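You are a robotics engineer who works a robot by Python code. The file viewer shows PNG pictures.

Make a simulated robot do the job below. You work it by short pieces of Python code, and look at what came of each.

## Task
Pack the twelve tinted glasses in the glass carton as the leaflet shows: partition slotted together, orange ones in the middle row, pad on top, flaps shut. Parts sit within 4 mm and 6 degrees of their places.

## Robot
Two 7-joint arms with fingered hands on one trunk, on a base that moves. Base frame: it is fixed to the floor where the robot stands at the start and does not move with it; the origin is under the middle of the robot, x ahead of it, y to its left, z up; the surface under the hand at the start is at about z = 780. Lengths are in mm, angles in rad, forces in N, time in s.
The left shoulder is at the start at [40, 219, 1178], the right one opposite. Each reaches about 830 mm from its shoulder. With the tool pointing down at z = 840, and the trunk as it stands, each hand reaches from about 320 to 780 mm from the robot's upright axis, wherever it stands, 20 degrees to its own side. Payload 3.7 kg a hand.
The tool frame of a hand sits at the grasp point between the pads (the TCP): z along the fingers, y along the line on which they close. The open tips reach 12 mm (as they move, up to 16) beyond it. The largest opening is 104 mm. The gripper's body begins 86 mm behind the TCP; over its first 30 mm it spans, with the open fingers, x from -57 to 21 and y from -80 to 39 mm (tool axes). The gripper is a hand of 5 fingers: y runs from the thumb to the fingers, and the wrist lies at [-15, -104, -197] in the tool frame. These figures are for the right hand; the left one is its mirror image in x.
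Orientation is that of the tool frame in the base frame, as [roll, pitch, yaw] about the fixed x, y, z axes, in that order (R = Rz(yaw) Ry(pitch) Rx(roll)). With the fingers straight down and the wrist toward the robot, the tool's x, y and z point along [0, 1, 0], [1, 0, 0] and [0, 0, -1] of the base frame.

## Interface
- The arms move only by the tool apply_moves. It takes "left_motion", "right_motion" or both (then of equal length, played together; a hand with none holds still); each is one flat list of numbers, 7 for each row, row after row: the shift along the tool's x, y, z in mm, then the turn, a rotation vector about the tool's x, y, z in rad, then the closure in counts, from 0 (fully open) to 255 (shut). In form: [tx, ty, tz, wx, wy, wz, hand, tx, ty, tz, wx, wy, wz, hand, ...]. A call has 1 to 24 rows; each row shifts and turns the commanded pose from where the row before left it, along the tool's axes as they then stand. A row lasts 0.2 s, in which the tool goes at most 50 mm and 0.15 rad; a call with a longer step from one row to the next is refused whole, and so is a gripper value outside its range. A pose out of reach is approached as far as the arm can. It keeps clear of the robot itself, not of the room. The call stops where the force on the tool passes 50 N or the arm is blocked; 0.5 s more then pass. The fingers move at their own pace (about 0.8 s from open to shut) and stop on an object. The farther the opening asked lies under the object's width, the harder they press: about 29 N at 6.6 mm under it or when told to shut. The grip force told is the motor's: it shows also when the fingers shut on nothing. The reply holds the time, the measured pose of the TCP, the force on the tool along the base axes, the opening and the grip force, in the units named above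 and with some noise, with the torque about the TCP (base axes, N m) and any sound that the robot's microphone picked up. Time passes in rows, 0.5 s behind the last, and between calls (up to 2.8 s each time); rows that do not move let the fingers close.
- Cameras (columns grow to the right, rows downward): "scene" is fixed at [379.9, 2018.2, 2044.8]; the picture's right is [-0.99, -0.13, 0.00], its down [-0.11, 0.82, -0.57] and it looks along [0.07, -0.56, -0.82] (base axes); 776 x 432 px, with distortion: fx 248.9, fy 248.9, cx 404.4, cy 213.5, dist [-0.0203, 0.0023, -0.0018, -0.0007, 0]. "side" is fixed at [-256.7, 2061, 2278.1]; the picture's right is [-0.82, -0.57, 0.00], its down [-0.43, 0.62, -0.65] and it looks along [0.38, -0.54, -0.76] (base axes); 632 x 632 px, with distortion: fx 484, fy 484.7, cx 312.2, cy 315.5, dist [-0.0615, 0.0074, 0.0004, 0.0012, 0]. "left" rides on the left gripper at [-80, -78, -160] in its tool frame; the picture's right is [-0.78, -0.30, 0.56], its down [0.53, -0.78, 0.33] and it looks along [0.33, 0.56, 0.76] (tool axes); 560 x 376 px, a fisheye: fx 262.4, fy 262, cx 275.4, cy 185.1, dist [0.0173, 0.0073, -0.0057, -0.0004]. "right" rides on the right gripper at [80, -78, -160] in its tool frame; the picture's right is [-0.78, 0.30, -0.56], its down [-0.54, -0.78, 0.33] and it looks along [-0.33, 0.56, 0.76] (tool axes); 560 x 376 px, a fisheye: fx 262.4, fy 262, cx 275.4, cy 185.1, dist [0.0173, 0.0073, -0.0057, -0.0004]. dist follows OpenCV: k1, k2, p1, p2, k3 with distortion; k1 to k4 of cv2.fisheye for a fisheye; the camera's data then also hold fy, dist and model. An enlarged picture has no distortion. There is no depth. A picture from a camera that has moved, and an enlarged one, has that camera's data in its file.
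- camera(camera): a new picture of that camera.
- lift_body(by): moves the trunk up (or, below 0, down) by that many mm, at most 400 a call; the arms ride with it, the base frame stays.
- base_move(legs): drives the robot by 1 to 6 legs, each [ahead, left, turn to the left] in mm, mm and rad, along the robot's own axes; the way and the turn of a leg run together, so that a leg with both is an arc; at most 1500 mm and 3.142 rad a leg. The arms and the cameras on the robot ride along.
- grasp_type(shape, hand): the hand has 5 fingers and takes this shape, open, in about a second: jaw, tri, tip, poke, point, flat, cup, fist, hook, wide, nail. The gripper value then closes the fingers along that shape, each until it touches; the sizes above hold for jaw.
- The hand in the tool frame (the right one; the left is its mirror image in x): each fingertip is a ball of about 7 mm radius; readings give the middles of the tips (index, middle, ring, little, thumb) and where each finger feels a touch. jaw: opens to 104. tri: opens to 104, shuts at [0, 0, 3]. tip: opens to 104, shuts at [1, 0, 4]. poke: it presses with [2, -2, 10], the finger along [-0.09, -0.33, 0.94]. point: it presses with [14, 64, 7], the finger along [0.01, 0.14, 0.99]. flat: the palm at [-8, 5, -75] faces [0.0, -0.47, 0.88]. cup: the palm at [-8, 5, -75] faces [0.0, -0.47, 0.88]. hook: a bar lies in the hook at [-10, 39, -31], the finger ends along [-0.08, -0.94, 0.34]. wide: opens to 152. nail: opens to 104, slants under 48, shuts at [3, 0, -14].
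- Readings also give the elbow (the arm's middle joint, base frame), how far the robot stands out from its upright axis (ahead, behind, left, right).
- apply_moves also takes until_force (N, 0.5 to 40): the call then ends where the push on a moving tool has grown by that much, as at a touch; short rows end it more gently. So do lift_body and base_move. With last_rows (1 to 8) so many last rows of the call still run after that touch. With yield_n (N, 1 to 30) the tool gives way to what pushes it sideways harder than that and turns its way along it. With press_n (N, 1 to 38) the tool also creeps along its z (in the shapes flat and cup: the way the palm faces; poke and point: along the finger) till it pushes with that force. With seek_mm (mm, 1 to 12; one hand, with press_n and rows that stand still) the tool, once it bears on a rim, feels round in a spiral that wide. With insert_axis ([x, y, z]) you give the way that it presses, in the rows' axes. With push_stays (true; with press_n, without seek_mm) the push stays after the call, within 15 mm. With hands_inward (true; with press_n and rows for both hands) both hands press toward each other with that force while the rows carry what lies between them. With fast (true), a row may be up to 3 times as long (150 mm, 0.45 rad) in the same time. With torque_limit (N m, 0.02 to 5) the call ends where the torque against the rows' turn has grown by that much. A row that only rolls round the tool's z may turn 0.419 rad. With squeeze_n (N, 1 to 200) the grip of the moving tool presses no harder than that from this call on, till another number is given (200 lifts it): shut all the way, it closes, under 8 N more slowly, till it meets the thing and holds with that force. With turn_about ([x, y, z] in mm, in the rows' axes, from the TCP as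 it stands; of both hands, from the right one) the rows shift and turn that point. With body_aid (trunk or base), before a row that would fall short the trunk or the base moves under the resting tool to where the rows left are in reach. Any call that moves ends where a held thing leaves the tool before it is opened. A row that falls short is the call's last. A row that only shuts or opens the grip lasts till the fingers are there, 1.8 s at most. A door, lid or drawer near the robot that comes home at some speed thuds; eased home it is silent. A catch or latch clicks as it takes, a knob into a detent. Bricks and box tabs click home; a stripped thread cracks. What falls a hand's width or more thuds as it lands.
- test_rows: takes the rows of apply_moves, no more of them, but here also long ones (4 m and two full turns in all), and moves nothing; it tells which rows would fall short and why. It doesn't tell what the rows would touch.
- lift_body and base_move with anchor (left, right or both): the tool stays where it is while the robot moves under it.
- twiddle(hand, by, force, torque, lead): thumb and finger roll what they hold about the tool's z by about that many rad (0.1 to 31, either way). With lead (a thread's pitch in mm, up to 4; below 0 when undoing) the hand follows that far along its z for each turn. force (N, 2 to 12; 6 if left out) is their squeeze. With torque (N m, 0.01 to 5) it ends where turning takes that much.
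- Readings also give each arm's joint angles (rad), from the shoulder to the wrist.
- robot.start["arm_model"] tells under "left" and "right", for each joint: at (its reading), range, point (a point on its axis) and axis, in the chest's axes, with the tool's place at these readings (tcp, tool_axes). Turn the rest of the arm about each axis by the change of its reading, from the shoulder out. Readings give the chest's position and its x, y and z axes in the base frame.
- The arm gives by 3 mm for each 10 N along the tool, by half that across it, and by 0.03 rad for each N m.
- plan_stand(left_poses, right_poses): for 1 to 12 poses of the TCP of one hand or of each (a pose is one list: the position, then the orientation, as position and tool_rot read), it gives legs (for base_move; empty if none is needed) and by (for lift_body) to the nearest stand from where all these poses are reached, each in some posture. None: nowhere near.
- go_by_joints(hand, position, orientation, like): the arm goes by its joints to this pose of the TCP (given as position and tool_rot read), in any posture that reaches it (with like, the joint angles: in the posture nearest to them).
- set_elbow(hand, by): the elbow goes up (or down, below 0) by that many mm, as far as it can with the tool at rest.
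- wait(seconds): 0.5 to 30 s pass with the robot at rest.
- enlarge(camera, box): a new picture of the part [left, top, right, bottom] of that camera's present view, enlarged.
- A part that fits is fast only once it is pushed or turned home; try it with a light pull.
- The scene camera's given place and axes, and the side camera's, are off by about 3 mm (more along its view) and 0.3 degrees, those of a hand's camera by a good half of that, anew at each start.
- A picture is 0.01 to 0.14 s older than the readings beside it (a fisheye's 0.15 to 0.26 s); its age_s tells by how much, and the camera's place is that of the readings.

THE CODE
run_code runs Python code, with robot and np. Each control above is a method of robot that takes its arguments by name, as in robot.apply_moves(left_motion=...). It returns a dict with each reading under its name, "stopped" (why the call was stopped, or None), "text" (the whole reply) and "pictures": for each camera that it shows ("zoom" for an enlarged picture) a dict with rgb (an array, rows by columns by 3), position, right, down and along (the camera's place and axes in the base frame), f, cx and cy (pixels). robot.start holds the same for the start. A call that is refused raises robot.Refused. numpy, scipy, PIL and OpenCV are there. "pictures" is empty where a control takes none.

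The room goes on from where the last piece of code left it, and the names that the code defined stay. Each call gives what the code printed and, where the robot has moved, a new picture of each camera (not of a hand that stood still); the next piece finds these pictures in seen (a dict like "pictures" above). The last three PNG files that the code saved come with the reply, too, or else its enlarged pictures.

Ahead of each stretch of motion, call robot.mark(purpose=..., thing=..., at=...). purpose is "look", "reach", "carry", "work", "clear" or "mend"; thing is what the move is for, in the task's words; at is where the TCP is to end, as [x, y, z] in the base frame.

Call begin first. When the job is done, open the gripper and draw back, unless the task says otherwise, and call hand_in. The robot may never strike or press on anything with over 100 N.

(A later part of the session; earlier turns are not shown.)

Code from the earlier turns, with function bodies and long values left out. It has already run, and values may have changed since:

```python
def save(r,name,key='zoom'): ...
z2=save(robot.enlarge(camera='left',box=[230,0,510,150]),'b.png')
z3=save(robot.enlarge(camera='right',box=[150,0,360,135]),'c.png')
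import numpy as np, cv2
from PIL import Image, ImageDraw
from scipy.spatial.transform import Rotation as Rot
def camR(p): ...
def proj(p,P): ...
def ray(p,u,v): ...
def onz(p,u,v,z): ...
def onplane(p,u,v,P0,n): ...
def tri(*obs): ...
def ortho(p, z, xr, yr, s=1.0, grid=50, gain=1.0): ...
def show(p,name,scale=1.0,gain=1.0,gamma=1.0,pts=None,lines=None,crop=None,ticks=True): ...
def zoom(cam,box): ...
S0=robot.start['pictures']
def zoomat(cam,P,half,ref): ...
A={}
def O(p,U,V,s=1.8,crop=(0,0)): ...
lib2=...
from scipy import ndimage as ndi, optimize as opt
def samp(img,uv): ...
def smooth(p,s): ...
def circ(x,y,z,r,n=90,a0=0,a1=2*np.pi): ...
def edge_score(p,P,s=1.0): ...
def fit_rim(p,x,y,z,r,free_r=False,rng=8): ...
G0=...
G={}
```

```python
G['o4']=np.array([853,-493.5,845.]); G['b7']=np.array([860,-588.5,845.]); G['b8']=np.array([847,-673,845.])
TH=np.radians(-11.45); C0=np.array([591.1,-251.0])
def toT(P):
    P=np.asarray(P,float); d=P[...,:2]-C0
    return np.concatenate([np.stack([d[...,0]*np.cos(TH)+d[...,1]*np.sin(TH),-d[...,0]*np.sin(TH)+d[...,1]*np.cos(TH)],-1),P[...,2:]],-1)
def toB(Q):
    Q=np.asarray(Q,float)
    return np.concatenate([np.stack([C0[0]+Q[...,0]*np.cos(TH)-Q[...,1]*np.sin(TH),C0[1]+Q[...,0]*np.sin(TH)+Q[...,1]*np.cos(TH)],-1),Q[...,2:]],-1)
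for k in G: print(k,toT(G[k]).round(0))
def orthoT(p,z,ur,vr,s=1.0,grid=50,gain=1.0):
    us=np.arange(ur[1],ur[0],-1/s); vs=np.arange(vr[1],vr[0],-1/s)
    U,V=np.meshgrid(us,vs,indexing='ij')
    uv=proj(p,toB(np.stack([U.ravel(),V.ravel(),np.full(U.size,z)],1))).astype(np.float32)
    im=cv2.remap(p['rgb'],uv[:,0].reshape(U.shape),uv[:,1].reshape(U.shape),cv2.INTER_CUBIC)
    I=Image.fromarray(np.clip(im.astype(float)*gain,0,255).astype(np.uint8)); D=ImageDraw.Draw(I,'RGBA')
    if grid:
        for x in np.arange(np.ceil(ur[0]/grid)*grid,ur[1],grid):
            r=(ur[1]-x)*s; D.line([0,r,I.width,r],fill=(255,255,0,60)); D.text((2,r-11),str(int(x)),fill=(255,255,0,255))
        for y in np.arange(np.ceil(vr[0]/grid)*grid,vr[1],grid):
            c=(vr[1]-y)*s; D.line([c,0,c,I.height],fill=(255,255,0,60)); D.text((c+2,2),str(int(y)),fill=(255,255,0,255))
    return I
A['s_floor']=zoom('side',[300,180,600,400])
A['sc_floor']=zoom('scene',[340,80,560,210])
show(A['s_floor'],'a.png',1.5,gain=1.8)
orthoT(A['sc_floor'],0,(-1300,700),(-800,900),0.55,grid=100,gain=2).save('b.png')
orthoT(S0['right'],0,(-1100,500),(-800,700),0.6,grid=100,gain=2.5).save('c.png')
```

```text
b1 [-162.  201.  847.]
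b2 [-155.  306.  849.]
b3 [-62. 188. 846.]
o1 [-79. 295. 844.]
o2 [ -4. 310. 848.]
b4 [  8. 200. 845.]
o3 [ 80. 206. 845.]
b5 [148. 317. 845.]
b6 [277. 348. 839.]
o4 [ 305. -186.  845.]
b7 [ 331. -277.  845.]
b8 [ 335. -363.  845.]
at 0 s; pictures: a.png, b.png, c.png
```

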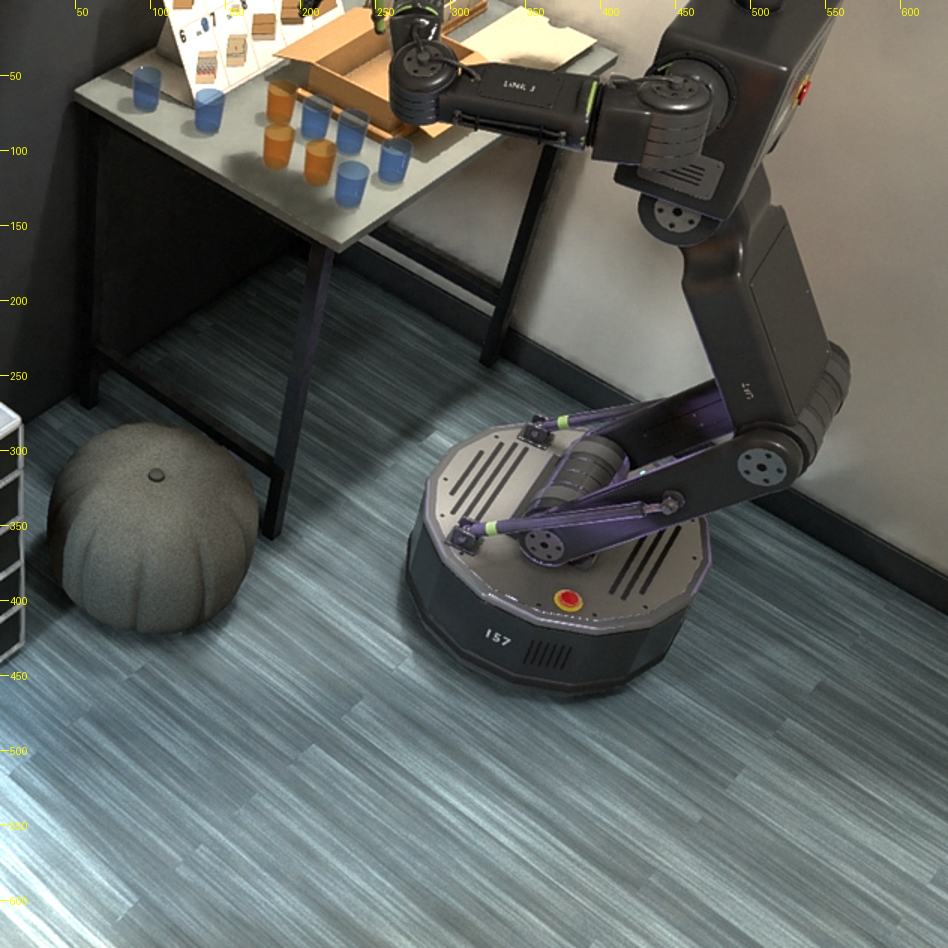

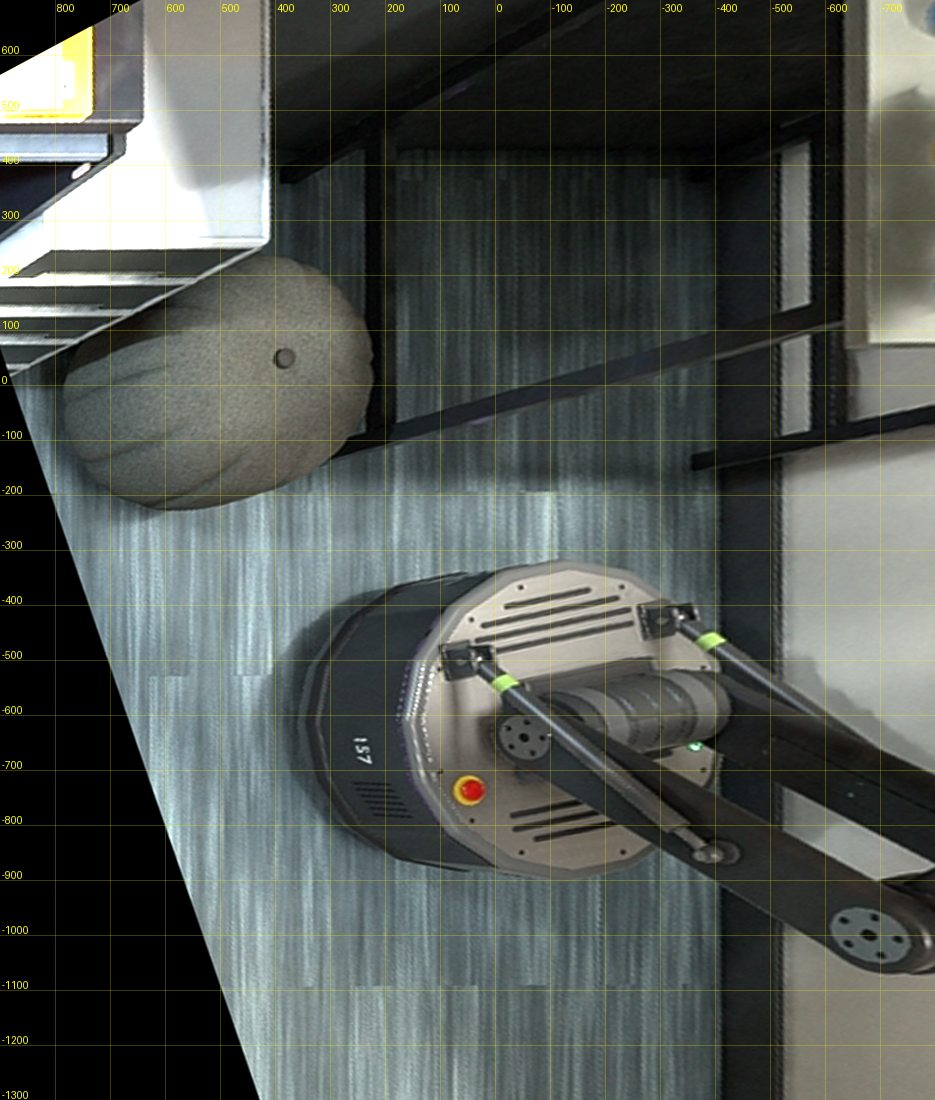

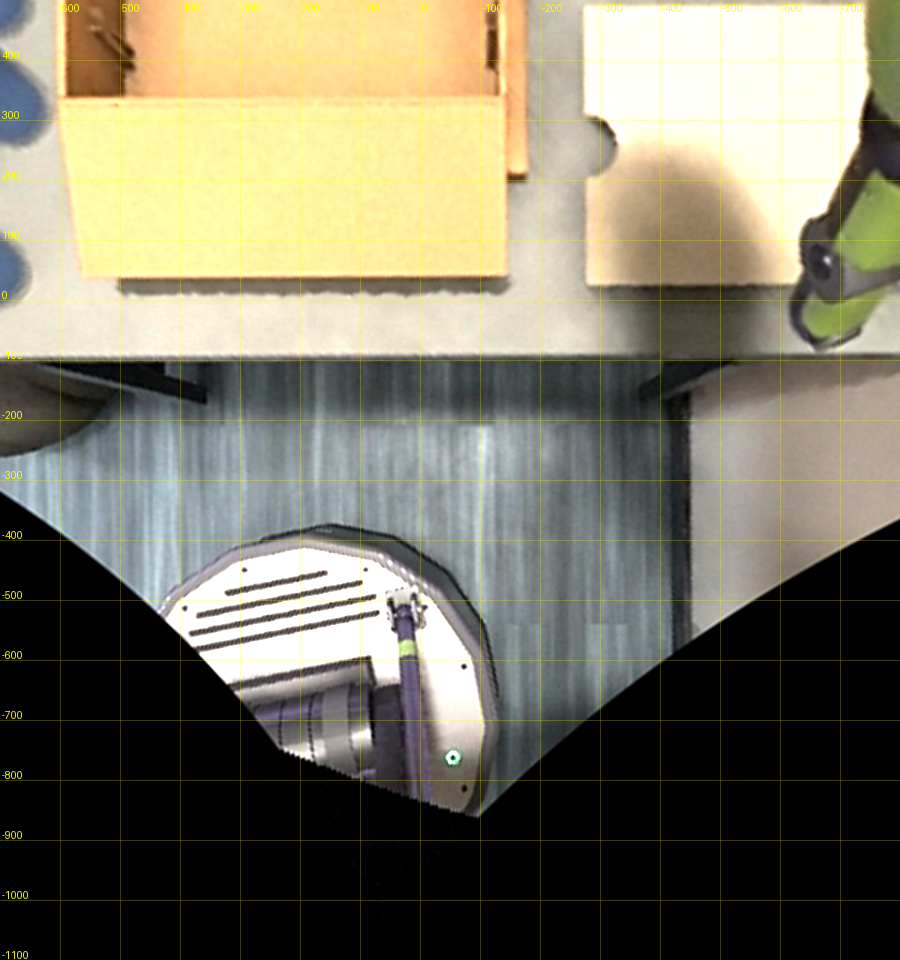

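```python
lib3=r'''
AM=robot.start['arm_model']
def fk(h,q,full=False):
    m=AM[h]; T=np.eye(4); pts=[]; axs=[]
    for i in range(7):
        p=np.array(m['point'][i]); a=np.array(m['axis'][i]); a=a/np.linalg.norm(a)
        pts.append(T[:3,:3]@p+T[:3,3]); axs.append(T[:3,:3]@a)
        R=Rot.from_rotvec(a*(q[i]-m['at'][i])).as_matrix(); M=np.eye(4); M[:3,:3]=R; M[:3,3]=p-R@p; T=T@M
    P=T[:3,:3]@np.array(m['tcp'])+T[:3,3]; R=T[:3,:3]@np.array(m['tool_axes']).T
    return (P,R,np.array(pts),np.array(axs)) if full else (P,R)
def ik(h,P,R,q0,it=60,wn=0.0,qn=None):
    q=np.array(q0,float); rg=np.array(AM[h]['range'])
    for k in range(it):
        p,r,pts,ax=fk(h,q,True)
        e=np.concatenate([(P-p)/300,Rot.from_matrix(R@r.T).as_rotvec()])
        if np.linalg.norm(e)<1e-4 and wn==0: break
        J=np.vstack([np.cross(ax,p-pts).T/300,ax.T])
        Ji=J.T@np.linalg.inv(J@J.T+1e-3*np.eye(6)); dq=Ji@e
        if wn: dq+=(np.eye(7)-Ji@J)@(wn*(qn-q))
        s=np.abs(dq).max(); dq*=min(1,0.3/max(s,1e-9))
        q=np.clip(q+dq,rg[:,0]+.02,rg[:,1]-.02)
    p,r=fk(h,q); return q,np.linalg.norm(P-p),np.linalg.norm(Rot.from_matrix(R@r.T).as_rotvec())
RT=Rot.from_euler('z',TH).as_matrix()
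def Rdown(yaw_deg=0,pitch_deg=0,roll_deg=0):
    # tool down, y along table u turned by yaw; pitch>0: fingers lean toward tool +y (wrist sinks back); roll about tool y
    R0=np.array([[0,1,0],[1,0,0],[0,0,-1.]])
    return RT@Rot.from_euler('z',np.radians(yaw_deg)).as_matrix()@R0@Rot.from_euler('x',-np.radians(pitch_deg)).as_matrix()@Rot.from_euler('y',np.radians(roll_deg)).as_matrix()
def chest_of(u,v,hd_deg,z):
    return toB([u,v,z]), Rot.from_euler('z',TH+np.radians(hd_deg)).as_matrix()
'''
open('lib3.py','w').write(lib3); exec(lib3)
print(Rdown(0,20).round(2))
r=robot.camera(camera='right'); print(r.keys()); print(r['text'])
t=robot.test_rows(right_motion=[0,100,0,0,0,0,0]); print(t)
# leaflet
print('leaflet bottom-left',toT(onz(*O(A['l_gl2'],353,411),782)))
print('leaflet top-right',toT(tri(O(A['l_rack'],490,34),O(z3,517,258,1))[0]),tri(O(A['l_rack'],490,34),O(z3,517,258,1))[1])
print('leaflet top-left',toT(tri(O(z2,7,267,1),O(A['r_gl1'],994,431))[0]))
print('leaflet bottom-right',toT(onz(*O(z3,314,461,1),782)))
for z in (785,795,805,815):
    print(z,[toT(onz(*O(A['r_pad'],*q),z)).round(1) for q in [(512,54),(229,405),(728,796),(416,171),(352,254),(435,225)]])
print('pad NR', toT(tri(O(A['r_pad'],728,796),O(A['s_pad'],786,450,1.5))[0]), 'table corner', toT(tri(O(A['r_pad'],687,928),O(A['s_pad'],878,513,1.5))[0]), toT(onz(*O(A['r_pad'],687,928),780)))
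```

```text
[[ 0.2   0.92  0.34]
 [ 0.98 -0.19 -0.07]
 [ 0.    0.34 -0.94]]
dict_keys(['stopped', 'text', 'taken', 'pictures'])
taken
{'stopped': None, 'text': 'every row is in reach\nright fingertips at the last pose, as now bent (base frame): [[526.0, -372.0, 1095.0], [527.0, -389.0, 1094.0], [527.0, -406.0, 1098.0], [525.0, -421.0, 1117.0], [409.0, -378.0, 1096.0]]', 'every row is in reach': '', 'right fingertips at the last pose, as now bent (base frame)': [[526.0, -372.0, 1095.0], [527.0, -389.0, 1094.0], [527.0, -406.0, 1098.0], [525.0, -421.0, 1117.0], [409.0, -378.0, 1096.0]], 'pictures': {}}
leaflet bottom-left [197.55159318 290.98175852 782.        ]
leaflet top-right [ 341.25760252 -126.26899351 1046.6       ] [0.0, 0.0]
leaflet top-left [ 348.2387881   291.12367898 1043.5       ]
leaflet bottom-right [ 204.6459506  -123.79040322  782.        ]
785 [array([   5.4, -171.4,  785. ]), array([-167.8, -171.6,  785. ]), array([-167.4, -405.6,  785. ]), array([ -61.3, -171. ,  785. ]), array([-101.9, -171.9,  785. ]), array([ -72.8, -189.4,  785. ])]
795 [array([-7.00e-01, -1.70e+02,  7.95e+02]), array([-170.3, -170.2,  795. ]), array([-169.9, -399.3,  795. ]), array([ -66. , -169.6,  795. ]), array([-105.8, -170.5,  795. ]), array([ -77.3, -187.6,  795. ])]
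805 [array([  -6.9, -168.7,  805. ]), array([-172.8, -168.8,  805. ]), array([-172.4, -392.9,  805. ]), array([ -70.7, -168.3,  805. ]), array([-109.7, -169.1,  805. ]), array([ -81.8, -185.9,  805. ])]
815 [array([ -13. , -167.3,  815. ]), array([-175.3, -167.5,  815. ]), array([-174.9, -386.6,  815. ]), array([ -75.5, -166.9,  815. ]), array([-113.5, -167.7,  815. ]), array([ -86.2, -184.1,  815. ])]
pad NR [-176.35289129 -383.13328978  820.5       ] table corner [-212.95880031 -402.89328534  799.8       ] [-209.0813189  -415.20017532  780.        ]
at 0 s; pictures: scene, side
```

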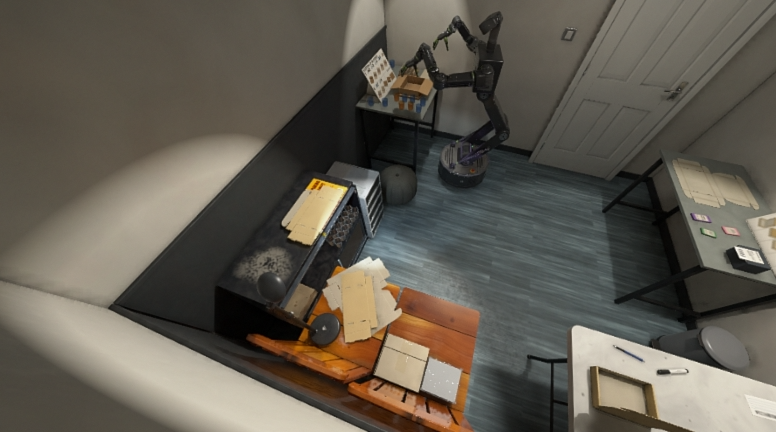

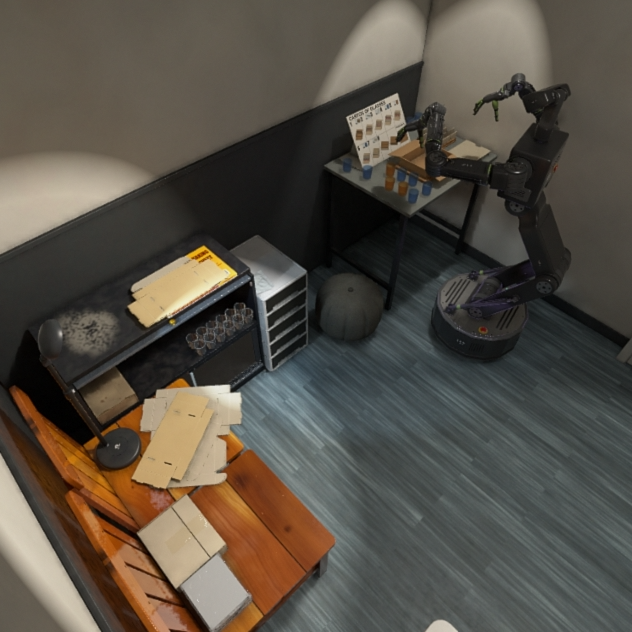

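```python
def simpath(h,q,chest,poses,n=12,wn=0.0,qn=None,verbose=True):
    cp,cR=chest; out=[]
    for name,Pt,R in poses:
        P1=cR.T@(toB(Pt)-cp); R1=cR.T@R
        P0,R0=fk(h,q); R0=Rot.from_matrix(R0).as_matrix(); w=Rot.from_matrix(R1@R0.T).as_rotvec(); vmin=1e9
        for s in np.linspace(0,1,n+1)[1:]:
            q,e,er=ik(h,P0+(P1-P0)*s,Rot.from_rotvec(w*s).as_matrix()@R0,q,it=25,wn=wn,qn=qn)
            pts=fk(h,q,True)[2]; el=toT(cp+cR@pts[3]); vmin=min(vmin,el[1])
        if verbose: print(f'{name:8s} err {e:5.1f} {er:.2f} elbow',el.round(0),'vmin',round(vmin),'q',q.round(2))
    return q
qR=np.array(AM['right']['at']); qL=np.array(AM['left']['at'])
ch=(np.array([160,15,1177.5]),np.eye(3)); print(toT(ch[0]))
seq=[('aboveL1',[92,-280,900],Rdown()),('L1',[92,-280,832],Rdown()),('up',[92,-280,930],Rdown()),('box',[-29,0,930],Rdown()),('in',[-29,0,825],Rdown()),
('up',[-29,0,900],Rdown()),('L2',[163,-280,832],Rdown()),('box',[29,0,825],Rdown()),('S3',[198,-280,832],Rdown()),('box',[0,58,930],Rdown(90)),('in',[0,58,825],Rdown(90)),('S1',[57,-280,832],Rdown()),('box',[0,-58,825],Rdown(90))]
simpath('right',qR,ch,seq)
print()
simpath('right',qR,ch,seq,wn=0.02,qn=qR)
```

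```text
[-475.32476431  175.12732064 1177.5       ]
aboveL1  err   0.0 0.00 elbow [-292. -278. 1009.] vmin -312 q [ 0.19  0.96  0.25  1.51  0.9  -1.27 -0.  ]
L1       err   0.0 0.00 elbow [-301. -263.  984.] vmin -277 q [ 0.14  0.88  0.22  1.42  0.86 -1.13 -0.07]
up       err   0.0 0.00 elbow [-286. -283. 1021.] vmin -283 q [ 0.23  1.    0.25  1.53  0.93 -1.34  0.02]
box      err   0.0 0.00 elbow [-264. -211.  952.] vmin -282 q [ 0.31  0.71 -0.23  2.37  0.47 -1.84  0.78]
in       err   0.0 0.00 elbow [-325. -218.  932.] vmin -218 q [ 0.05  0.69 -0.31  2.23  0.25 -1.49  0.79]
up       err   0.0 0.00 elbow [-285. -215.  945.] vmin -218 q [ 0.22  0.71 -0.25  2.34  0.4  -1.74  0.78]
L2       err   0.0 0.00 elbow [-230. -244. 1012.] vmin -262 q [ 0.52  0.88 -0.1   1.06  0.89 -1.04 -0.15]
box      err   0.0 0.00 elbow [-289. -192.  927.] vmin -251 q [ 0.2   0.62 -0.3   2.03  0.29 -1.46  0.68]
S3       err   0.0 0.00 elbow [-190. -220. 1028.] vmin -239 q [ 0.73  0.81 -0.19  0.82  0.87 -1.   -0.25]
box      err   0.0 0.00 elbow [-198. -201.  998.] vmin -250 q [ 0.64  0.73 -0.38  1.79  1.44 -1.61 -0.75]
in       err   0.0 0.00 elbow [-230. -197.  965.] vmin -202 q [ 0.47  0.69 -0.43  1.67  1.34 -1.43 -0.94]
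S1       err   0.0 0.00 elbow [-340. -293. 1009.] vmin -293 q [-0.1   0.99  0.26  1.56  0.96 -1.03  0.06]
box      err   0.0 0.00 elbow [-263. -253.  995.] vmin -297 q [ 0.34  0.9  -0.26  1.58  1.54 -1.46 -1.19]

aboveL1  err   0.0 0.00 elbow [-298. -294. 1030.] vmin -312 q [ 0.15  1.05  0.17  1.51  0.98 -1.19  0.06]
L1       err   0.0 0.00 elbow [-305. -283. 1009.] vmin -294 q [ 0.11  0.98  0.11  1.42  0.95 -1.03  0.02]
up       err   0.0 0.00 elbow [-294. -300. 1045.] vmin -300 q [ 0.19  1.1   0.17  1.53  1.02 -1.24  0.08]
box      err   0.0 0.00 elbow [-259. -233.  976.] vmin -301 q [ 0.35  0.81 -0.31  2.37  0.53 -1.79  0.89]
in       err   0.0 0.00 elbow [-319. -227.  941.] vmin -234 q [ 0.07  0.73 -0.35  2.23  0.27 -1.48  0.84]
up       err   0.0 0.00 elbow [-278. -232.  963.] vmin -232 q [ 0.25  0.79 -0.32  2.34  0.44 -1.7   0.86]
L2       err   0.0 0.00 elbow [-230. -246. 1013.] vmin -271 q [ 0.52  0.88 -0.12  1.06  0.9  -1.03 -0.14]
box      err   0.0 0.00 elbow [-283. -205.  938.] vmin -254 q [ 0.23  0.68 -0.36  2.03  0.32 -1.44  0.74]
S3       err   0.0 0.00 elbow [-190. -220. 1027.] vmin -242 q [ 0.73  0.81 -0.18  0.82  0.86 -1.   -0.26]
box      err   0.0 0.00 elbow [-199. -184.  981.] vmin -244 q [ 0.61  0.66 -0.29  1.79  1.38 -1.7  -0.76]
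in       err   0.0 0.00 elbow [-235. -182.  950.] vmin -184 q [ 0.43  0.62 -0.33  1.67  1.28 -1.51 -0.96]
S1       err   0.0 0.00 elbow [-339. -286.  999.] vmin -286 q [-0.09  0.95  0.29  1.56  0.93 -1.07  0.03]
box      err   0.0 0.00 elbow [-265. -230.  968.] vmin -288 q [ 0.3   0.78 -0.11  1.58  1.42 -1.59 -1.2 ]
at 0 s; pictures: none, as the robot has not moved
```

```python
lib4=r'''
ST={'last':robot.start}
def Rof(rpy): return Rot.from_euler('xyz',rpy).as_matrix()
def pose(h,r=None):
    r=r or ST['last']; return np.array(r[h+'_position'],float),Rof(r[h+'_tool_rot'])
def upd(r):
    if 'left_position' in r or 'right_position' in r:
        m=dict(ST['last']); m.update(r); ST['last']=m
    return r
def ypr(R):
    # yaw, pitch, roll (deg) in the sense of Rdown
    R0=np.array([[0,1,0],[1,0,0],[0,0,-1.]]); M=R0.T@RT.T@R
    a=Rot.from_matrix(M).as_euler('ZXY'); return np.degrees([-a[0],-a[1],a[2]]).round(2)
def rep(r,hs=('left','right')):
    print('stopped:',r.get('stopped'),'| t',r.get('clock'),'| base',r.get('robot x, y, heading'),'chest',r.get('chest position'))
    for k in r:
        if 'sound' in k or 'heard' in k or 'touch' in k or 'mean' in k: print('  ',k,r[k])
    for h in hs:
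        if h+'_position' not in r: continue
        P,R=pose(h,r)
        print(f"  {h}: T",toT(P).round(1),'ypr',ypr(R),'F',r[h+'_ft_force'],'gap',r[h+'_finger_gap'],'grip',r[h+'_finger_force'],'elbow',toT(r[h+'_elbow']).round(0),'q',np.round(r[h+'_joint angles'],2))
GR={'left':0,'right':0}
def cnt(gap): return float(np.clip(round(255*(1-gap/104)),0,255))
def W(Pt,R=None,g=None,v=45,r=0,n=None): return dict(P=toB(np.array(Pt,float)),R=R,g=g,v=v,r=r,n=n)
def plan(h,wps,start=None):
    P,R=start or pose(h); g=GR[h]; out=[]
    pts=[dict(P=P,R=R,g=g,r=0)]
    for w in wps:
        w=dict(w); w['R']=pts[-1]['R'] if w['R'] is None else w['R']; w['g']=pts[-1]['g'] if w['g'] is None else w['g']; pts.append(w)
    # dense samples with a cost (rows) per sample; corners with r>0 are rounded and not stopped at
    seg=[]; 
    def pos(i,s):
        a,b=pts[i],pts[i+1]; L=np.linalg.norm(b['P']-a['P']); p=a['P']+(b['P']-a['P'])*s
        if L<1e-6: return p
        for j,d,sg in ((i,s*L,1),(i+1,(1-s)*L,-1)):
            if 0<j<len(pts)-1 and pts[j]['r']>0:
                A_,B_,C_=pts[j-1]['P'],pts[j]['P'],pts[j+1]['P']; l1=np.linalg.norm(B_-A_); l2=np.linalg.norm(C_-B_)
                rr=min(pts[j]['r'],l1/2,l2/2)
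                if d<rr:
                    t=0.5+sg*0.5*d/rr; p=(1-t)**2*(B_+(A_-B_)*rr/l1)+2*t*(1-t)*B_+t*t*(B_+(C_-B_)*rr/l2)
        return p
    cost=[]
    for i in range(len(pts)-1):
        a,b=pts[i],pts[i+1]; ang=np.linalg.norm(Rot.from_matrix(a['R'].T@b['R']).as_rotvec())
        cost.append(b['n'] or max(np.linalg.norm(b['P']-a['P'])/b['v'],ang/0.135,1e-3))
    i0=0
    for i in range(len(pts)-1):
        if pts[i+1]['r']>0 and i<len(pts)-2: continue
        c=np.concatenate([[0],np.cumsum(cost[i0:i+1])]); n=max(1,int(np.ceil(c[-1]-1e-6)))
        for t in np.linspace(0,c[-1],n+1)[1:]:
            k=min(np.searchsorted(c,t-1e-9)-1,len(c)-2); k=max(k,0); s=min(1,(t-c[k])/(c[k+1]-c[k])); a,b=pts[i0+k],pts[i0+k+1]
            Rr=a['R']@Rot.from_rotvec(Rot.from_matrix(a['R'].T@b['R']).as_rotvec()*s).as_matrix()
            out.append((pos(i0+k,s),Rr,a['g']+(b['g']-a['g'])*s))
        i0=i+1
    return out
def torows(start,ps):
    P,R=start; rows=[]
    for p,r,g in ps:
        rows.append(list(R.T@(p-P))+list(Rot.from_matrix(R.T@r).as_rotvec())+[int(round(g))]); P,R=p,r
    return rows
def flat(rows): return [float(round(x,5)) for r in rows for x in r]
def go(left=None,right=None,test=False,quiet=False,**kw):
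    rows={}
    for h,w in (('left',left),('right',right)):
        if w is not None: rows[h]=torows(pose(h),plan(h,w))
    n=max(len(v) for v in rows.values())
    for h in rows: rows[h]+=[[0]*6+[rows[h][-1][6]]]*(n-len(rows[h]))
    if test:
        t=robot.test_rows(**{h+'_motion':flat(rows[h][:24]) for h in rows}); print(n,'rows;',t['text']); return t
    nb=int(np.ceil(n/24)); cuts=np.linspace(0,n,nb+1).round().astype(int)
    for a,b in zip(cuts[:-1],cuts[1:]):
        r=upd(robot.apply_moves(**{h+'_motion':flat(rows[h][a:b]) for h in rows},**kw))
        for h in rows: GR[h]=rows[h][b-1][6]
        if r['stopped']: break
    if not quiet: rep(r,tuple(rows))
    return r
def mark(purpose,thing,Pt): robot.mark(purpose=purpose,thing=thing,at=[float(round(x,1)) for x in toB(np.array(Pt,float))])
'''
open('lib4.py','w').write(lib4); exec(lib4)
print(ypr(Rdown(30,10,-5)))
mark('reach','long partition strip',[92,-280,832])
r=upd(robot.base_move(legs=[[162,15,0]],anchor='left')); rep(r)
r=upd(robot.grasp_type(shape='tri',hand='right')); print(r['text'])
```

```text
[30. 10. -5.]
stopped: None | t 3.8 | base [163.9, 15.7, -0.0] chest [168.0, 12.1, 1178.8]
  left: T [ -49.6  257.4 1052.5] ypr [11.58 -0.09  0.11] F [-1.0, 0.2, 0.4] gap 103.5 grip 0.1 elbow [-182.  518. 1133.] q [ 1.39  0.25 -1.14  2.03  0.87 -2.    1.44]
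  right: T [ -33.1 -121.1 1096.4] ypr [11.46 -0.32  0.11] F [-0.6, 0.6, 0.8] gap 103.6 grip 0.1 elbow [-276. -318. 1096.] q [ 0.36  1.24  0.32  2.23  1.33 -1.78  0.53]
clock: 4.7
left_position: [593.1, 11.4, 1052.6]
left_tool_rot: [-3.14, -0.002, 1.573]
left_ft_force: [1.4, 0.2, -0.3]
left_torque: [-0.01, 0.01, -0.01]
left_finger_gap: 103.5
left_finger_force: 0.1
left_shape: jaw
left_fingertips: [[-6.0, 57.5, 2.6], [11.7, 59.9, 4.6], [28.6, 60.3, 0.3], [43.5, 57.3, -19.0], [-0.3, -59.0, 3.0]]
left_joint angles: [1.393, 0.253, -1.145, 2.03, 0.869, -2.0, 1.44]
left_elbow: [512.7, 295.3, 1132.1]
right_position: [533.7, -363.2, 1097.1]
right_tool_rot: [-3.138, -0.002, 1.571]
right_ft_force: [0.2, 0.1, 0.1]
right_torque: [0.0, -0.02, -0.01]
right_finger_gap: 102.2
right_finger_force: 0.0
right_shape: tri
right_fingertips: [[9.0, 57.7, 3.8], [-9.1, 58.3, 3.2], [-25.0, -6.8, -52.0], [-36.3, -9.1, -57.0], [0.0, -60.1, 2.3]]
right_joint angles: [0.365, 1.243, 0.321, 2.229, 1.333, -1.782, 0.534]
right_elbow: [257.6, -508.2, 1095.6]
trunk travel left (down, up): [-416.0, 55.0]
robot x, y, heading: [163.7, 15.7, -0.0]
stands out: [504.0, 333.0, 347.0, 598.0]
chest position: [166.5, 11.5, 1179.1]
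chest axes: [[1.0, 0.0, -0.0015], [0.0, 1.0, 0.0018], [0.0015, -0.0018, 1.0]]
at 5 s; pictures: scene, right, left, side
```

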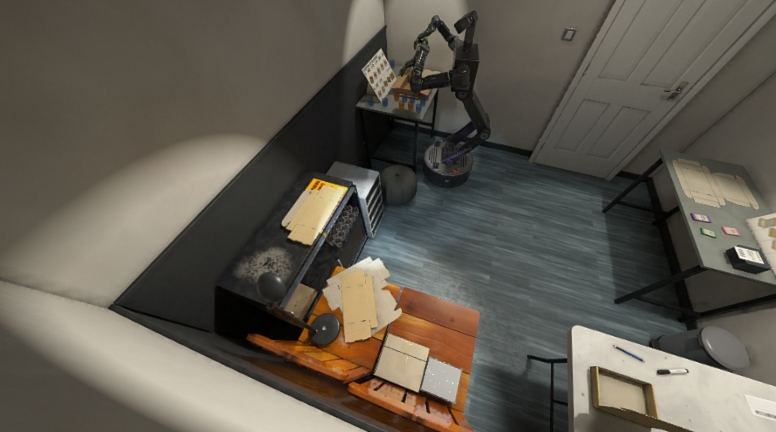

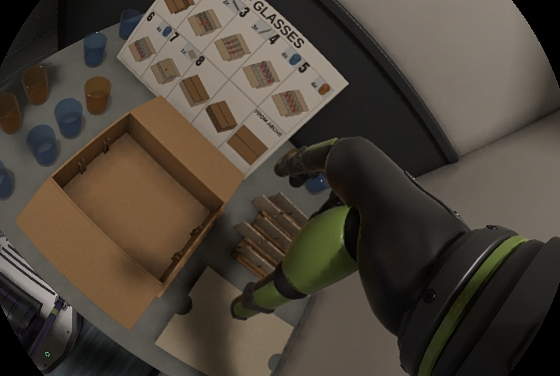

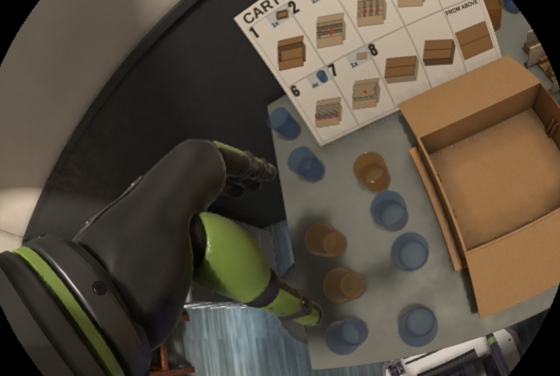

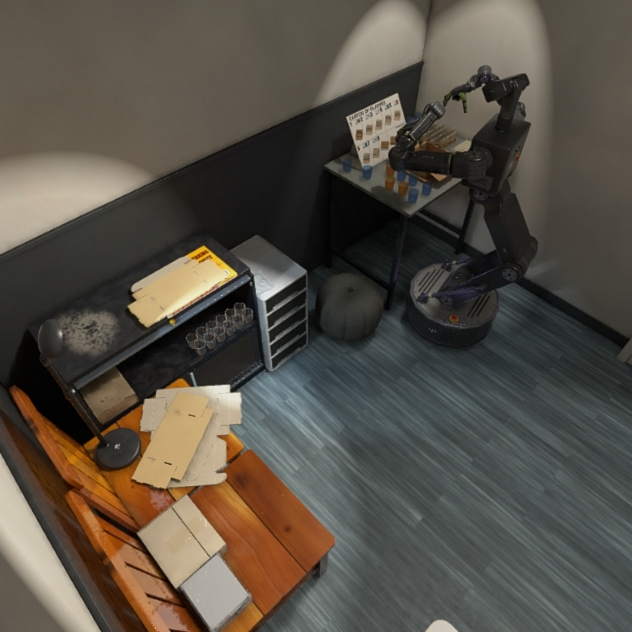

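```python
B={}
B['r_boxL']=zoom('right',[45,105,145,205])
B['r_boxR']=zoom('right',[140,195,240,295])
B['r_rack']=zoom('right',[225,185,325,285])
B['r_box']=zoom('right',[50,105,230,290])
B['r_pad']=zoom('right',[150,255,310,375])
B['r_far']=zoom('right',[265,130,345,210])
B['r_gl']=zoom('right',[10,10,150,170])
show(B['r_boxL'],'a.png',1.8,gain=1.6)
show(B['r_boxR'],'b.png',1.8,gain=1.6)
show(B['r_rack'],'c.png',1.8,gain=1.8)
```

```text
at 5 s; pictures: a.png, b.png, c.png
```

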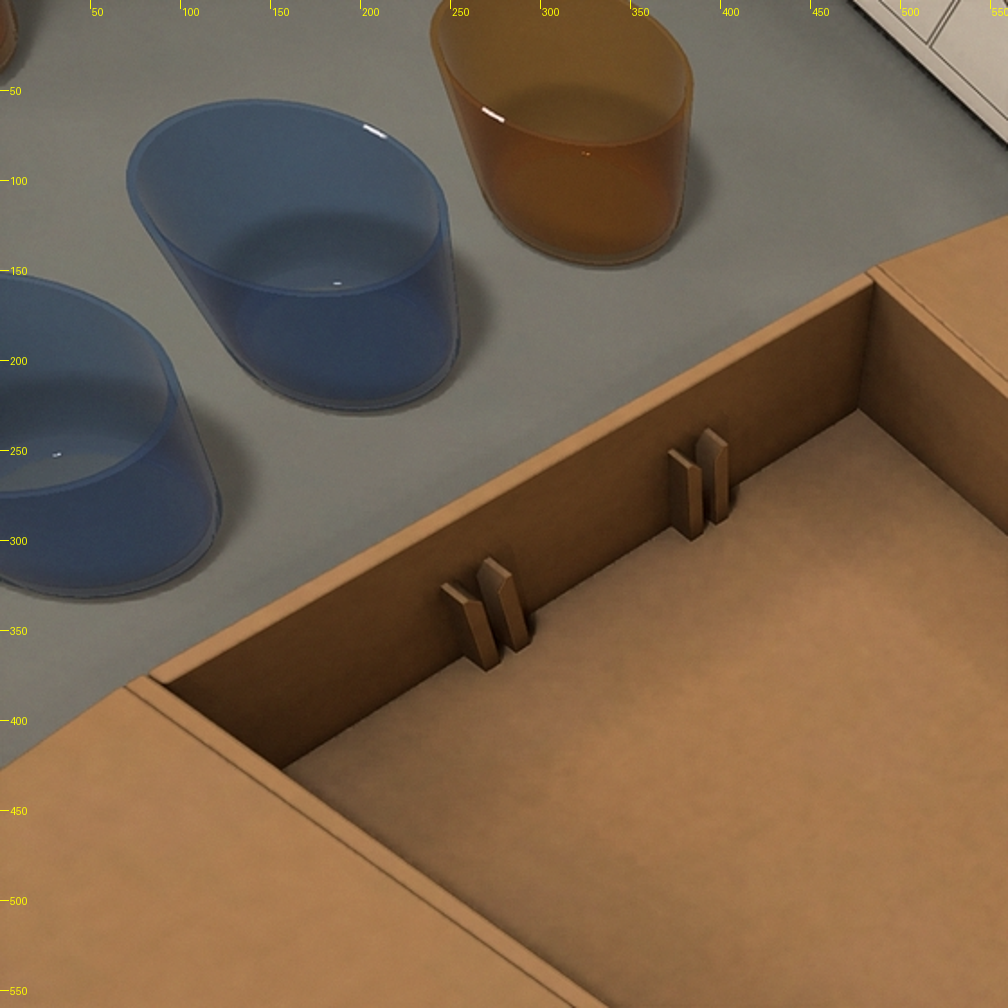

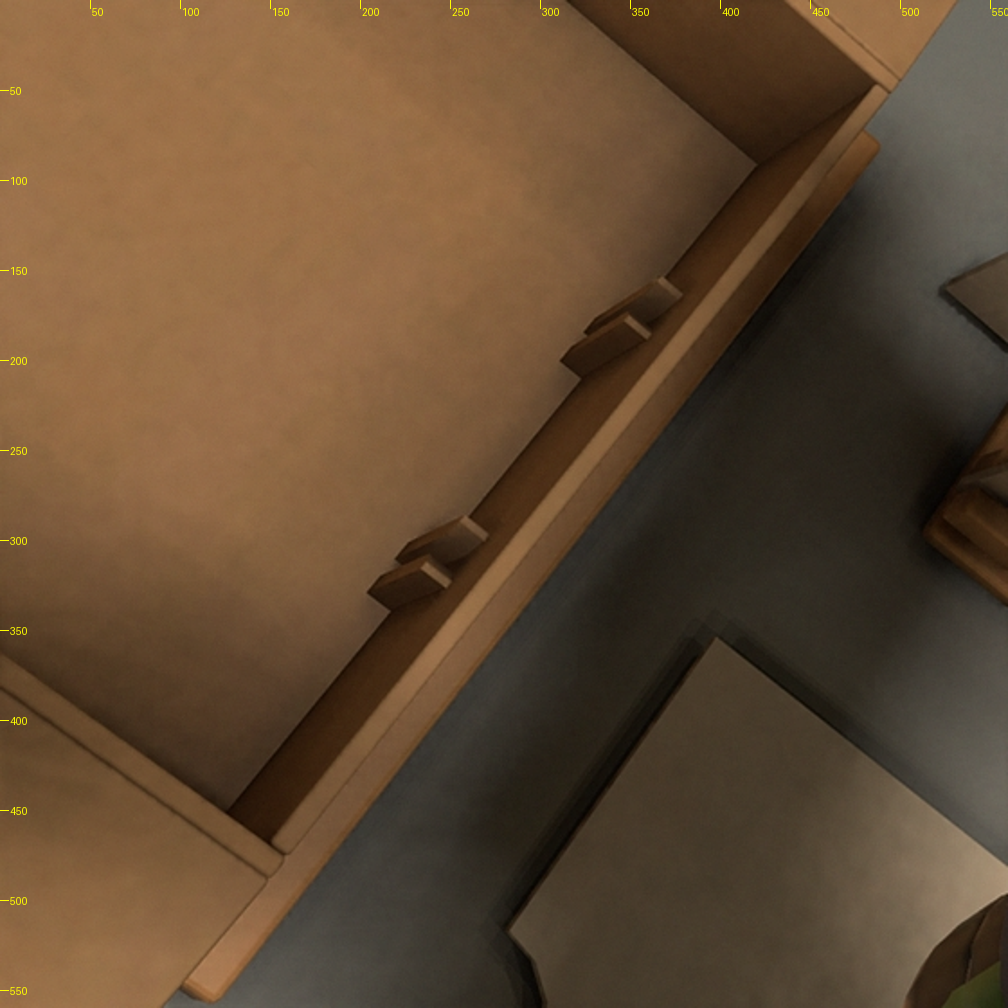

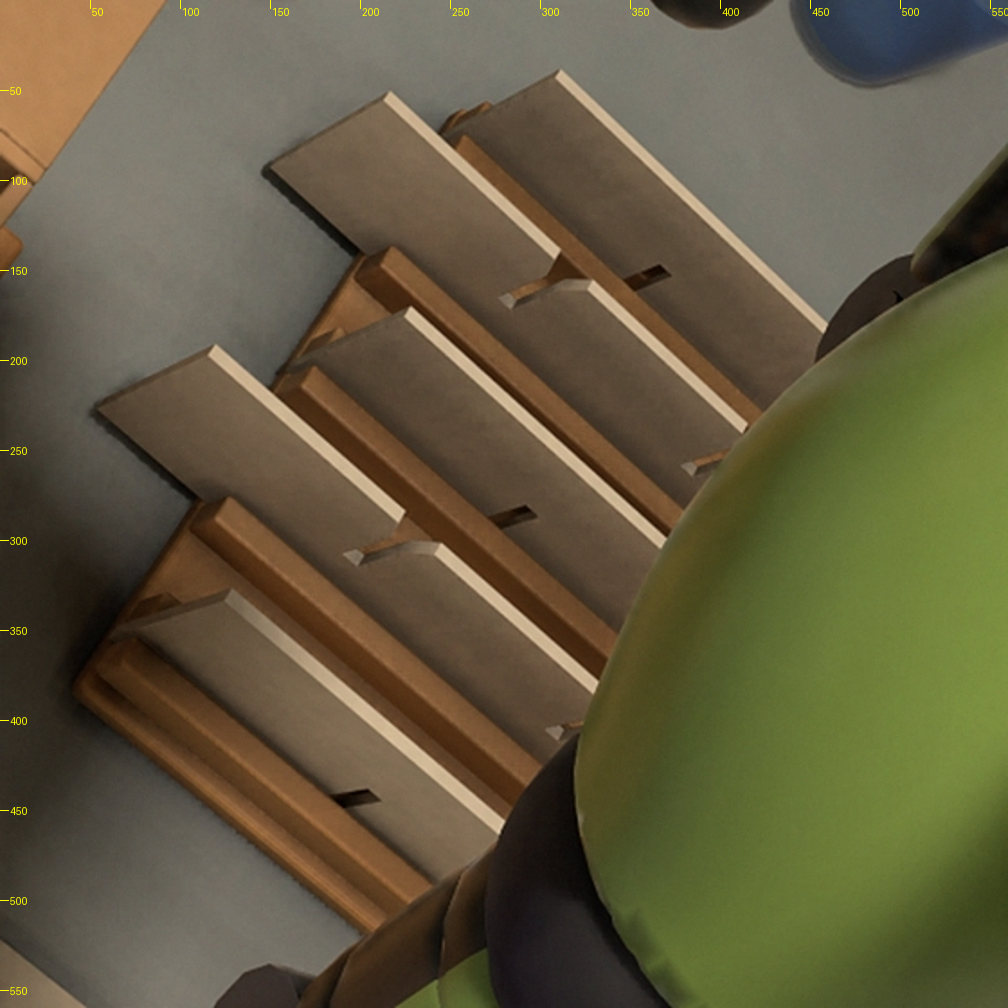

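```python
def TT(*o):
    X,e=tri(*o); return toT(X).round(1),e
ra,rb=A['r_rack'],B['r_rack']
print('S3',TT(O(ra,716,101),O(rb,558,74)),TT(O(ra,716,101),O(rb,558,74),O(A['l_rack'],739,641)))
print('L2',TT(O(ra,508,92),O(rb,387,96)),TT(O(ra,508,92),O(rb,387,96),O(A['l_rack'],715,719)))
print('S2',TT(O(ra,540,344),O(rb,408,311)),TT(O(ra,540,344),O(rb,408,311),O(A['l_rack'],901,704)))
print('L1',TT(O(ra,307,346),O(rb,212,349)),TT(O(ra,307,346),O(rb,212,349),O(A['l_rack'],874,796)))
print('S1',TT(O(ra,335,626),O(rb,228,594)))
print('L1bot',TT(O(ra,141,485),O(rb,96,409)),'L2bot',TT(O(ra,343,233),O(rb,268,170)))
print('L1 slot1 top edges',[toT(onz(*O(rb,*q),841)).round(1) for q in [(403,514),(437,547),(596,687)]])
print('L2 slot1 top edges',[toT(onz(*O(rb,*q),841)).round(1) for q in [(557,252),(591,285),(744,428)]])
bl,br,ab=B['r_boxL'],B['r_boxR'],A['r_box']
print('FL',TT(O(ab,555,202),O(bl,875,280)),'NL',TT(O(ab,176,373),O(bl,167,681)))
print('FR',TT(O(ab,957,601),O(br,875,86)),'NR',TT(O(ab,724,851),O(br,272,841)))
print('floorFL',TT(O(ab,523,311),O(bl,858,408)))
print('ribs tips (inner end) L',[TT(O(ab,*a),O(bl,*b)) for a,b in [((321,373),(468,603)),((341,360),(508,573)),((441,310),(693,465)),((461,299),(724,441))]])
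print('ribs tips R at z 831',[toT(onz(*O(br,*q),831)).round(1) for q in [(664,277),(682,294),(629,314),(647,333),(468,516),(487,534),(425,563),(447,583)]])
for z in (853,855,857): print(z,[toT(onz(*o,z)).round(1) for o in (O(bl,875,280),O(bl,167,681),O(br,875,86),O(br,272,841))])
for z in (781,783,785): print(z,[toT(onz(*o,z)).round(1) for o in (O(bl,858,408),O(br,757,165))])
show(B['r_pad'],'a.png',1.8,gain=1.8)
```

```text
S3 (array([ 214.5, -199. ,  827.8]), [0.2, 0.2]) (array([ 200.8, -195.6,  840.6]), [1.1, 3.1, 2.1])
L2 (array([ 177.4, -169.1,  828.2]), [0.1, 0.1]) (array([ 165.2, -166.7,  840.9]), [1.1, 3.0, 1.9])
S2 (array([ 141.1, -199.3,  828.2]), [0.3, 0.3]) (array([ 129.8, -196. ,  840.7]), [1.1, 3.3, 2.3])
L1 (array([ 103.9, -169.2,  828.9]), [0.1, 0.1]) (array([  94.6, -167.2,  840.3]), [1.0, 3.0, 2.1])
S1 (array([  67.1, -199.3,  829.1]), [0.3, 0.3])
L1bot (array([ 102.8, -169.6,  776.7]), [0.1, 0.1]) L2bot (array([ 173.9, -168.7,  779.6]), [0.1, 0.1])
L1 slot1 top edges [array([  98.3, -217.1,  841. ]), array([  97.8, -226.8,  841. ]), array([  98.1, -271.6,  841. ])]
L2 slot1 top edges [array([ 169.2, -216.3,  841. ]), array([ 169. , -226.8,  841. ]), array([ 169.1, -274.7,  841. ])]
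FL (array([ 95.6, 121.9, 844.7]), [0.6, 0.6]) NL (array([-81.3, 121.4, 845.5]), [0.4, 0.4])
FR (array([  95.8, -116.1,  844.3]), [0.2, 0.2]) NR (array([ -80.2, -116.7,  844.2]), [0.4, 0.4])
floorFL (array([ 94.5, 121.3, 776.5]), [0.6, 0.6])
ribs tips (inner end) L [(array([-29. , 114.4, 819.6]), [0.0, 0.0]), (array([-17.6, 116.4, 817.5]), [0.0, 0.0]), (array([ 32.4, 116.1, 817.7]), [0.2, 0.2]), (array([ 42.4, 116.2, 819.4]), [0.3, 0.3])]
ribs tips R at z 831 [array([  39.3, -109. ,  831. ]), array([  39. , -113.9,  831. ]), array([  29. , -108.3,  831. ]), array([  28.4, -113.5,  831. ]), array([ -19. , -109.4,  831. ]), array([ -19.4, -114.2,  831. ]), array([ -29.9, -108.8,  831. ]), array([ -30.2, -114.2,  831. ])]
853 [array([ 91.1, 118.9, 853. ]), array([-82. , 117.7, 853. ]), array([  91. , -114.7,  853. ]), array([ -81.1, -115.9,  853. ])]
855 [array([ 90., 118., 855.]), array([-82.2, 116.8, 855. ]), array([  89.9, -114.5,  855. ]), array([ -81.3, -115.6,  855. ])]
857 [array([ 89. , 117.1, 857. ]), array([-82.5, 115.9, 857. ]), array([  88.8, -114.2,  857. ]), array([ -81.5, -115.3,  857. ])]
781 [array([ 92.3, 120.1, 781. ]), array([  93.4, -114.8,  781. ])]
783 [array([ 91.4, 119.4, 783. ]), array([  92.5, -114.5,  783. ])]
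785 [array([ 90.5, 118.6, 785. ]), array([  91.6, -114.3,  785. ])]
at 5 s; pictures: a.png
```

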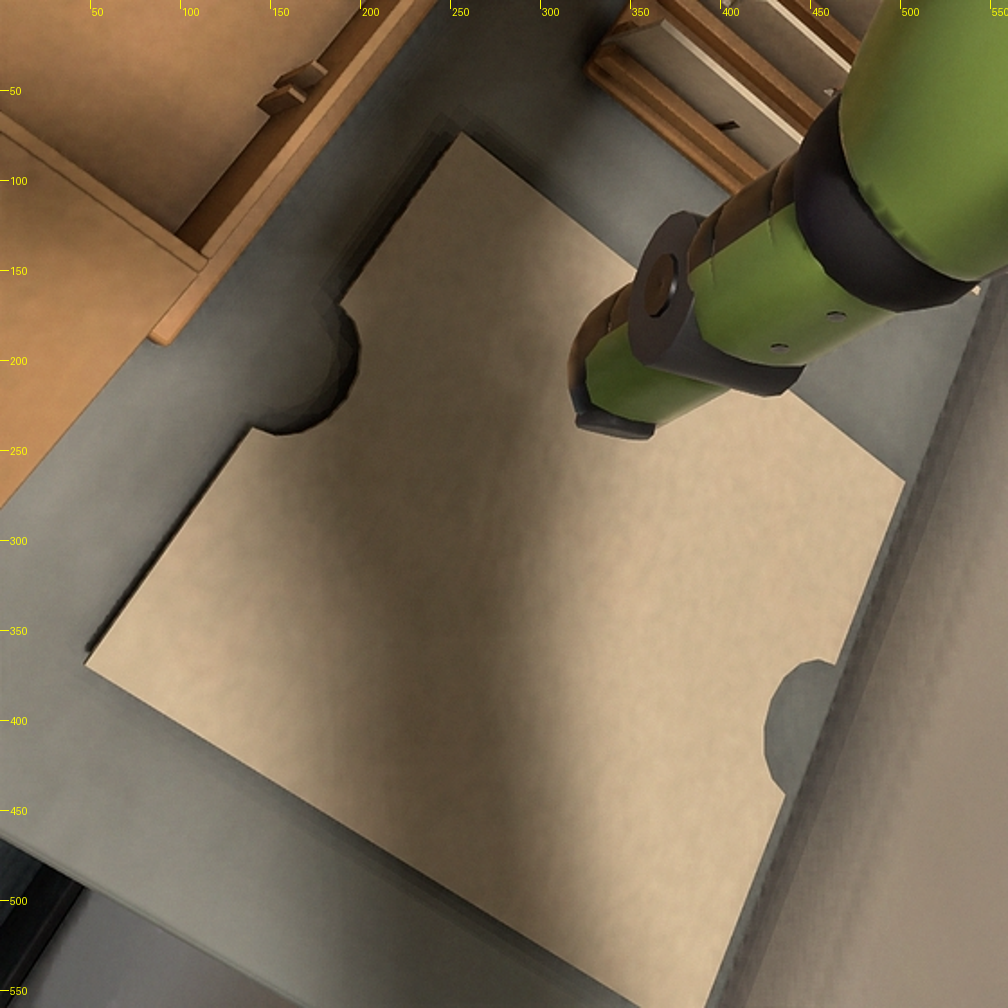

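```python
B['l_box2']=zoom('left',[400,70,520,260]); B['l_gl1']=zoom('left',[295,205,445,360]); B['l_gl2']=zoom('left',[260,95,415,235]); B['l_rack']=zoom('left',[500,15,560,110]); B['l_box3']=zoom('left',[500,70,560,180])
for n in ('l_box2','l_gl1','r_rack','r_box','r_gl'):
    print(n,{k:v for k,v in B[n].items() if k in('position','right','down','along','age_s')})
print({k:v for k,v in A['r_rack'].items() if k in('position','right','down','along','age_s')})
for k,(x,y,c) in G0.items():
    a,_=fit_rim(A[c],x,y,845,26.4,False,3); b,_=fit_rim(B[c],x,y,845,26.4,False,6)
    a2,_=fit_rim(A['r_gl1'],x+2,y-1,845,26.4,False,3); b2,s=fit_rim(B['r_gl'],x+4,y-1,845,26.4,False,6)
    print(k,'left',a,b,(b-a).round(1),'right',a2,b2,(b2-a2).round(1),s)
```

```text
l_box2 {'position': array([ 515.7,  -69.4, 1210.7]), 'right': array([-0.2962, -0.7755, -0.5575]), 'down': array([-0.7783,  0.5342, -0.3298]), 'along': array([ 0.5536,  0.3361, -0.762 ]), 'age_s': 0.203}
l_gl1 {'position': array([ 515.7,  -69.4, 1210.7]), 'right': array([-0.2962, -0.7755, -0.5575]), 'down': array([-0.7783,  0.5342, -0.3298]), 'along': array([ 0.5536,  0.3361, -0.762 ]), 'age_s': 0.203}
r_rack {'position': array([ 457.7, -284.3, 1257.1]), 'right': array([ 0.2969, -0.7776,  0.5543]), 'down': array([-0.7764, -0.5345, -0.3339]), 'along': array([ 0.556 , -0.3312, -0.7623]), 'age_s': 0.243}
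r_box {'position': array([ 457.7, -284.3, 1257.1]), 'right': array([ 0.2969, -0.7776,  0.5543]), 'down': array([-0.7764, -0.5345, -0.3339]), 'along': array([ 0.556 , -0.3312, -0.7623]), 'age_s': 0.243}
r_gl {'position': array([ 457.7, -284.3, 1257.1]), 'right': array([ 0.2969, -0.7776,  0.5543]), 'down': array([-0.7764, -0.5345, -0.3339]), 'along': array([ 0.556 , -0.3312, -0.7623]), 'age_s': 0.243}
{'position': array([ 291.2, -299. , 1255.8]), 'right': array([ 0.2954, -0.778 ,  0.5545]), 'down': array([-0.7775, -0.533 , -0.3337]), 'along': array([ 0.5552, -0.3325, -0.7624]), 'age_s': 0.228}
b1 left [470.41 -20.1 ] [470.35 -22.16] [-0.1 -2.1] right [473.95 -22.29] [476.09 -21.32] [2.1 1. ] 3.17
b2 left [499.1   82.05] [498.84  79.97] [-0.3 -2.1] right [502.48  79.99] [503.06  74.97] [ 0.6 -5. ] 1.84
b3 left [567.14 -53.7 ] [567.02 -55.56] [-0.1 -1.9] right [569.53 -55.32] [572.67 -54.44] [3.1 0.9] 4.24
o1 left [571.09  55.14] [570.77  53.24] [-0.3 -1.9] right [573.6   52.91] [576.02  54.47] [2.4 1.6] 3.54
o2 left [649.14  55.2 ] [648.86  53.39] [-0.3 -1.8] right [651.41  53.47] [652.96  54.38] [1.6 0.9] 3.31
b4 left [636.79 -56.18] [636.67 -57.92] [-0.1 -1.7] right [638.99 -57.6 ] [641.9  -56.57] [2.9 1. ] 4.74
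o3 left [709.05 -64.21] [708.9  -65.85] [-0.1 -1.6] right [711.01 -65.6 ] [714.01 -64.26] [3.  1.3] 5.04
b5 left [798.32  30.58] [797.99  29.05] [-0.3 -1.5] right [800.54  29.75] [803.51  31.69] [3.  1.9] 4.35
b6 left [922.95  34.07] [922.61  32.78] [-0.3 -1.3] right [926.72  30.22] [929.36  35.5 ] [2.6 5.3] 4.46
at 5 s; pictures: 047_zoom.png, 048_zoom.png, 049_zoom.png
```

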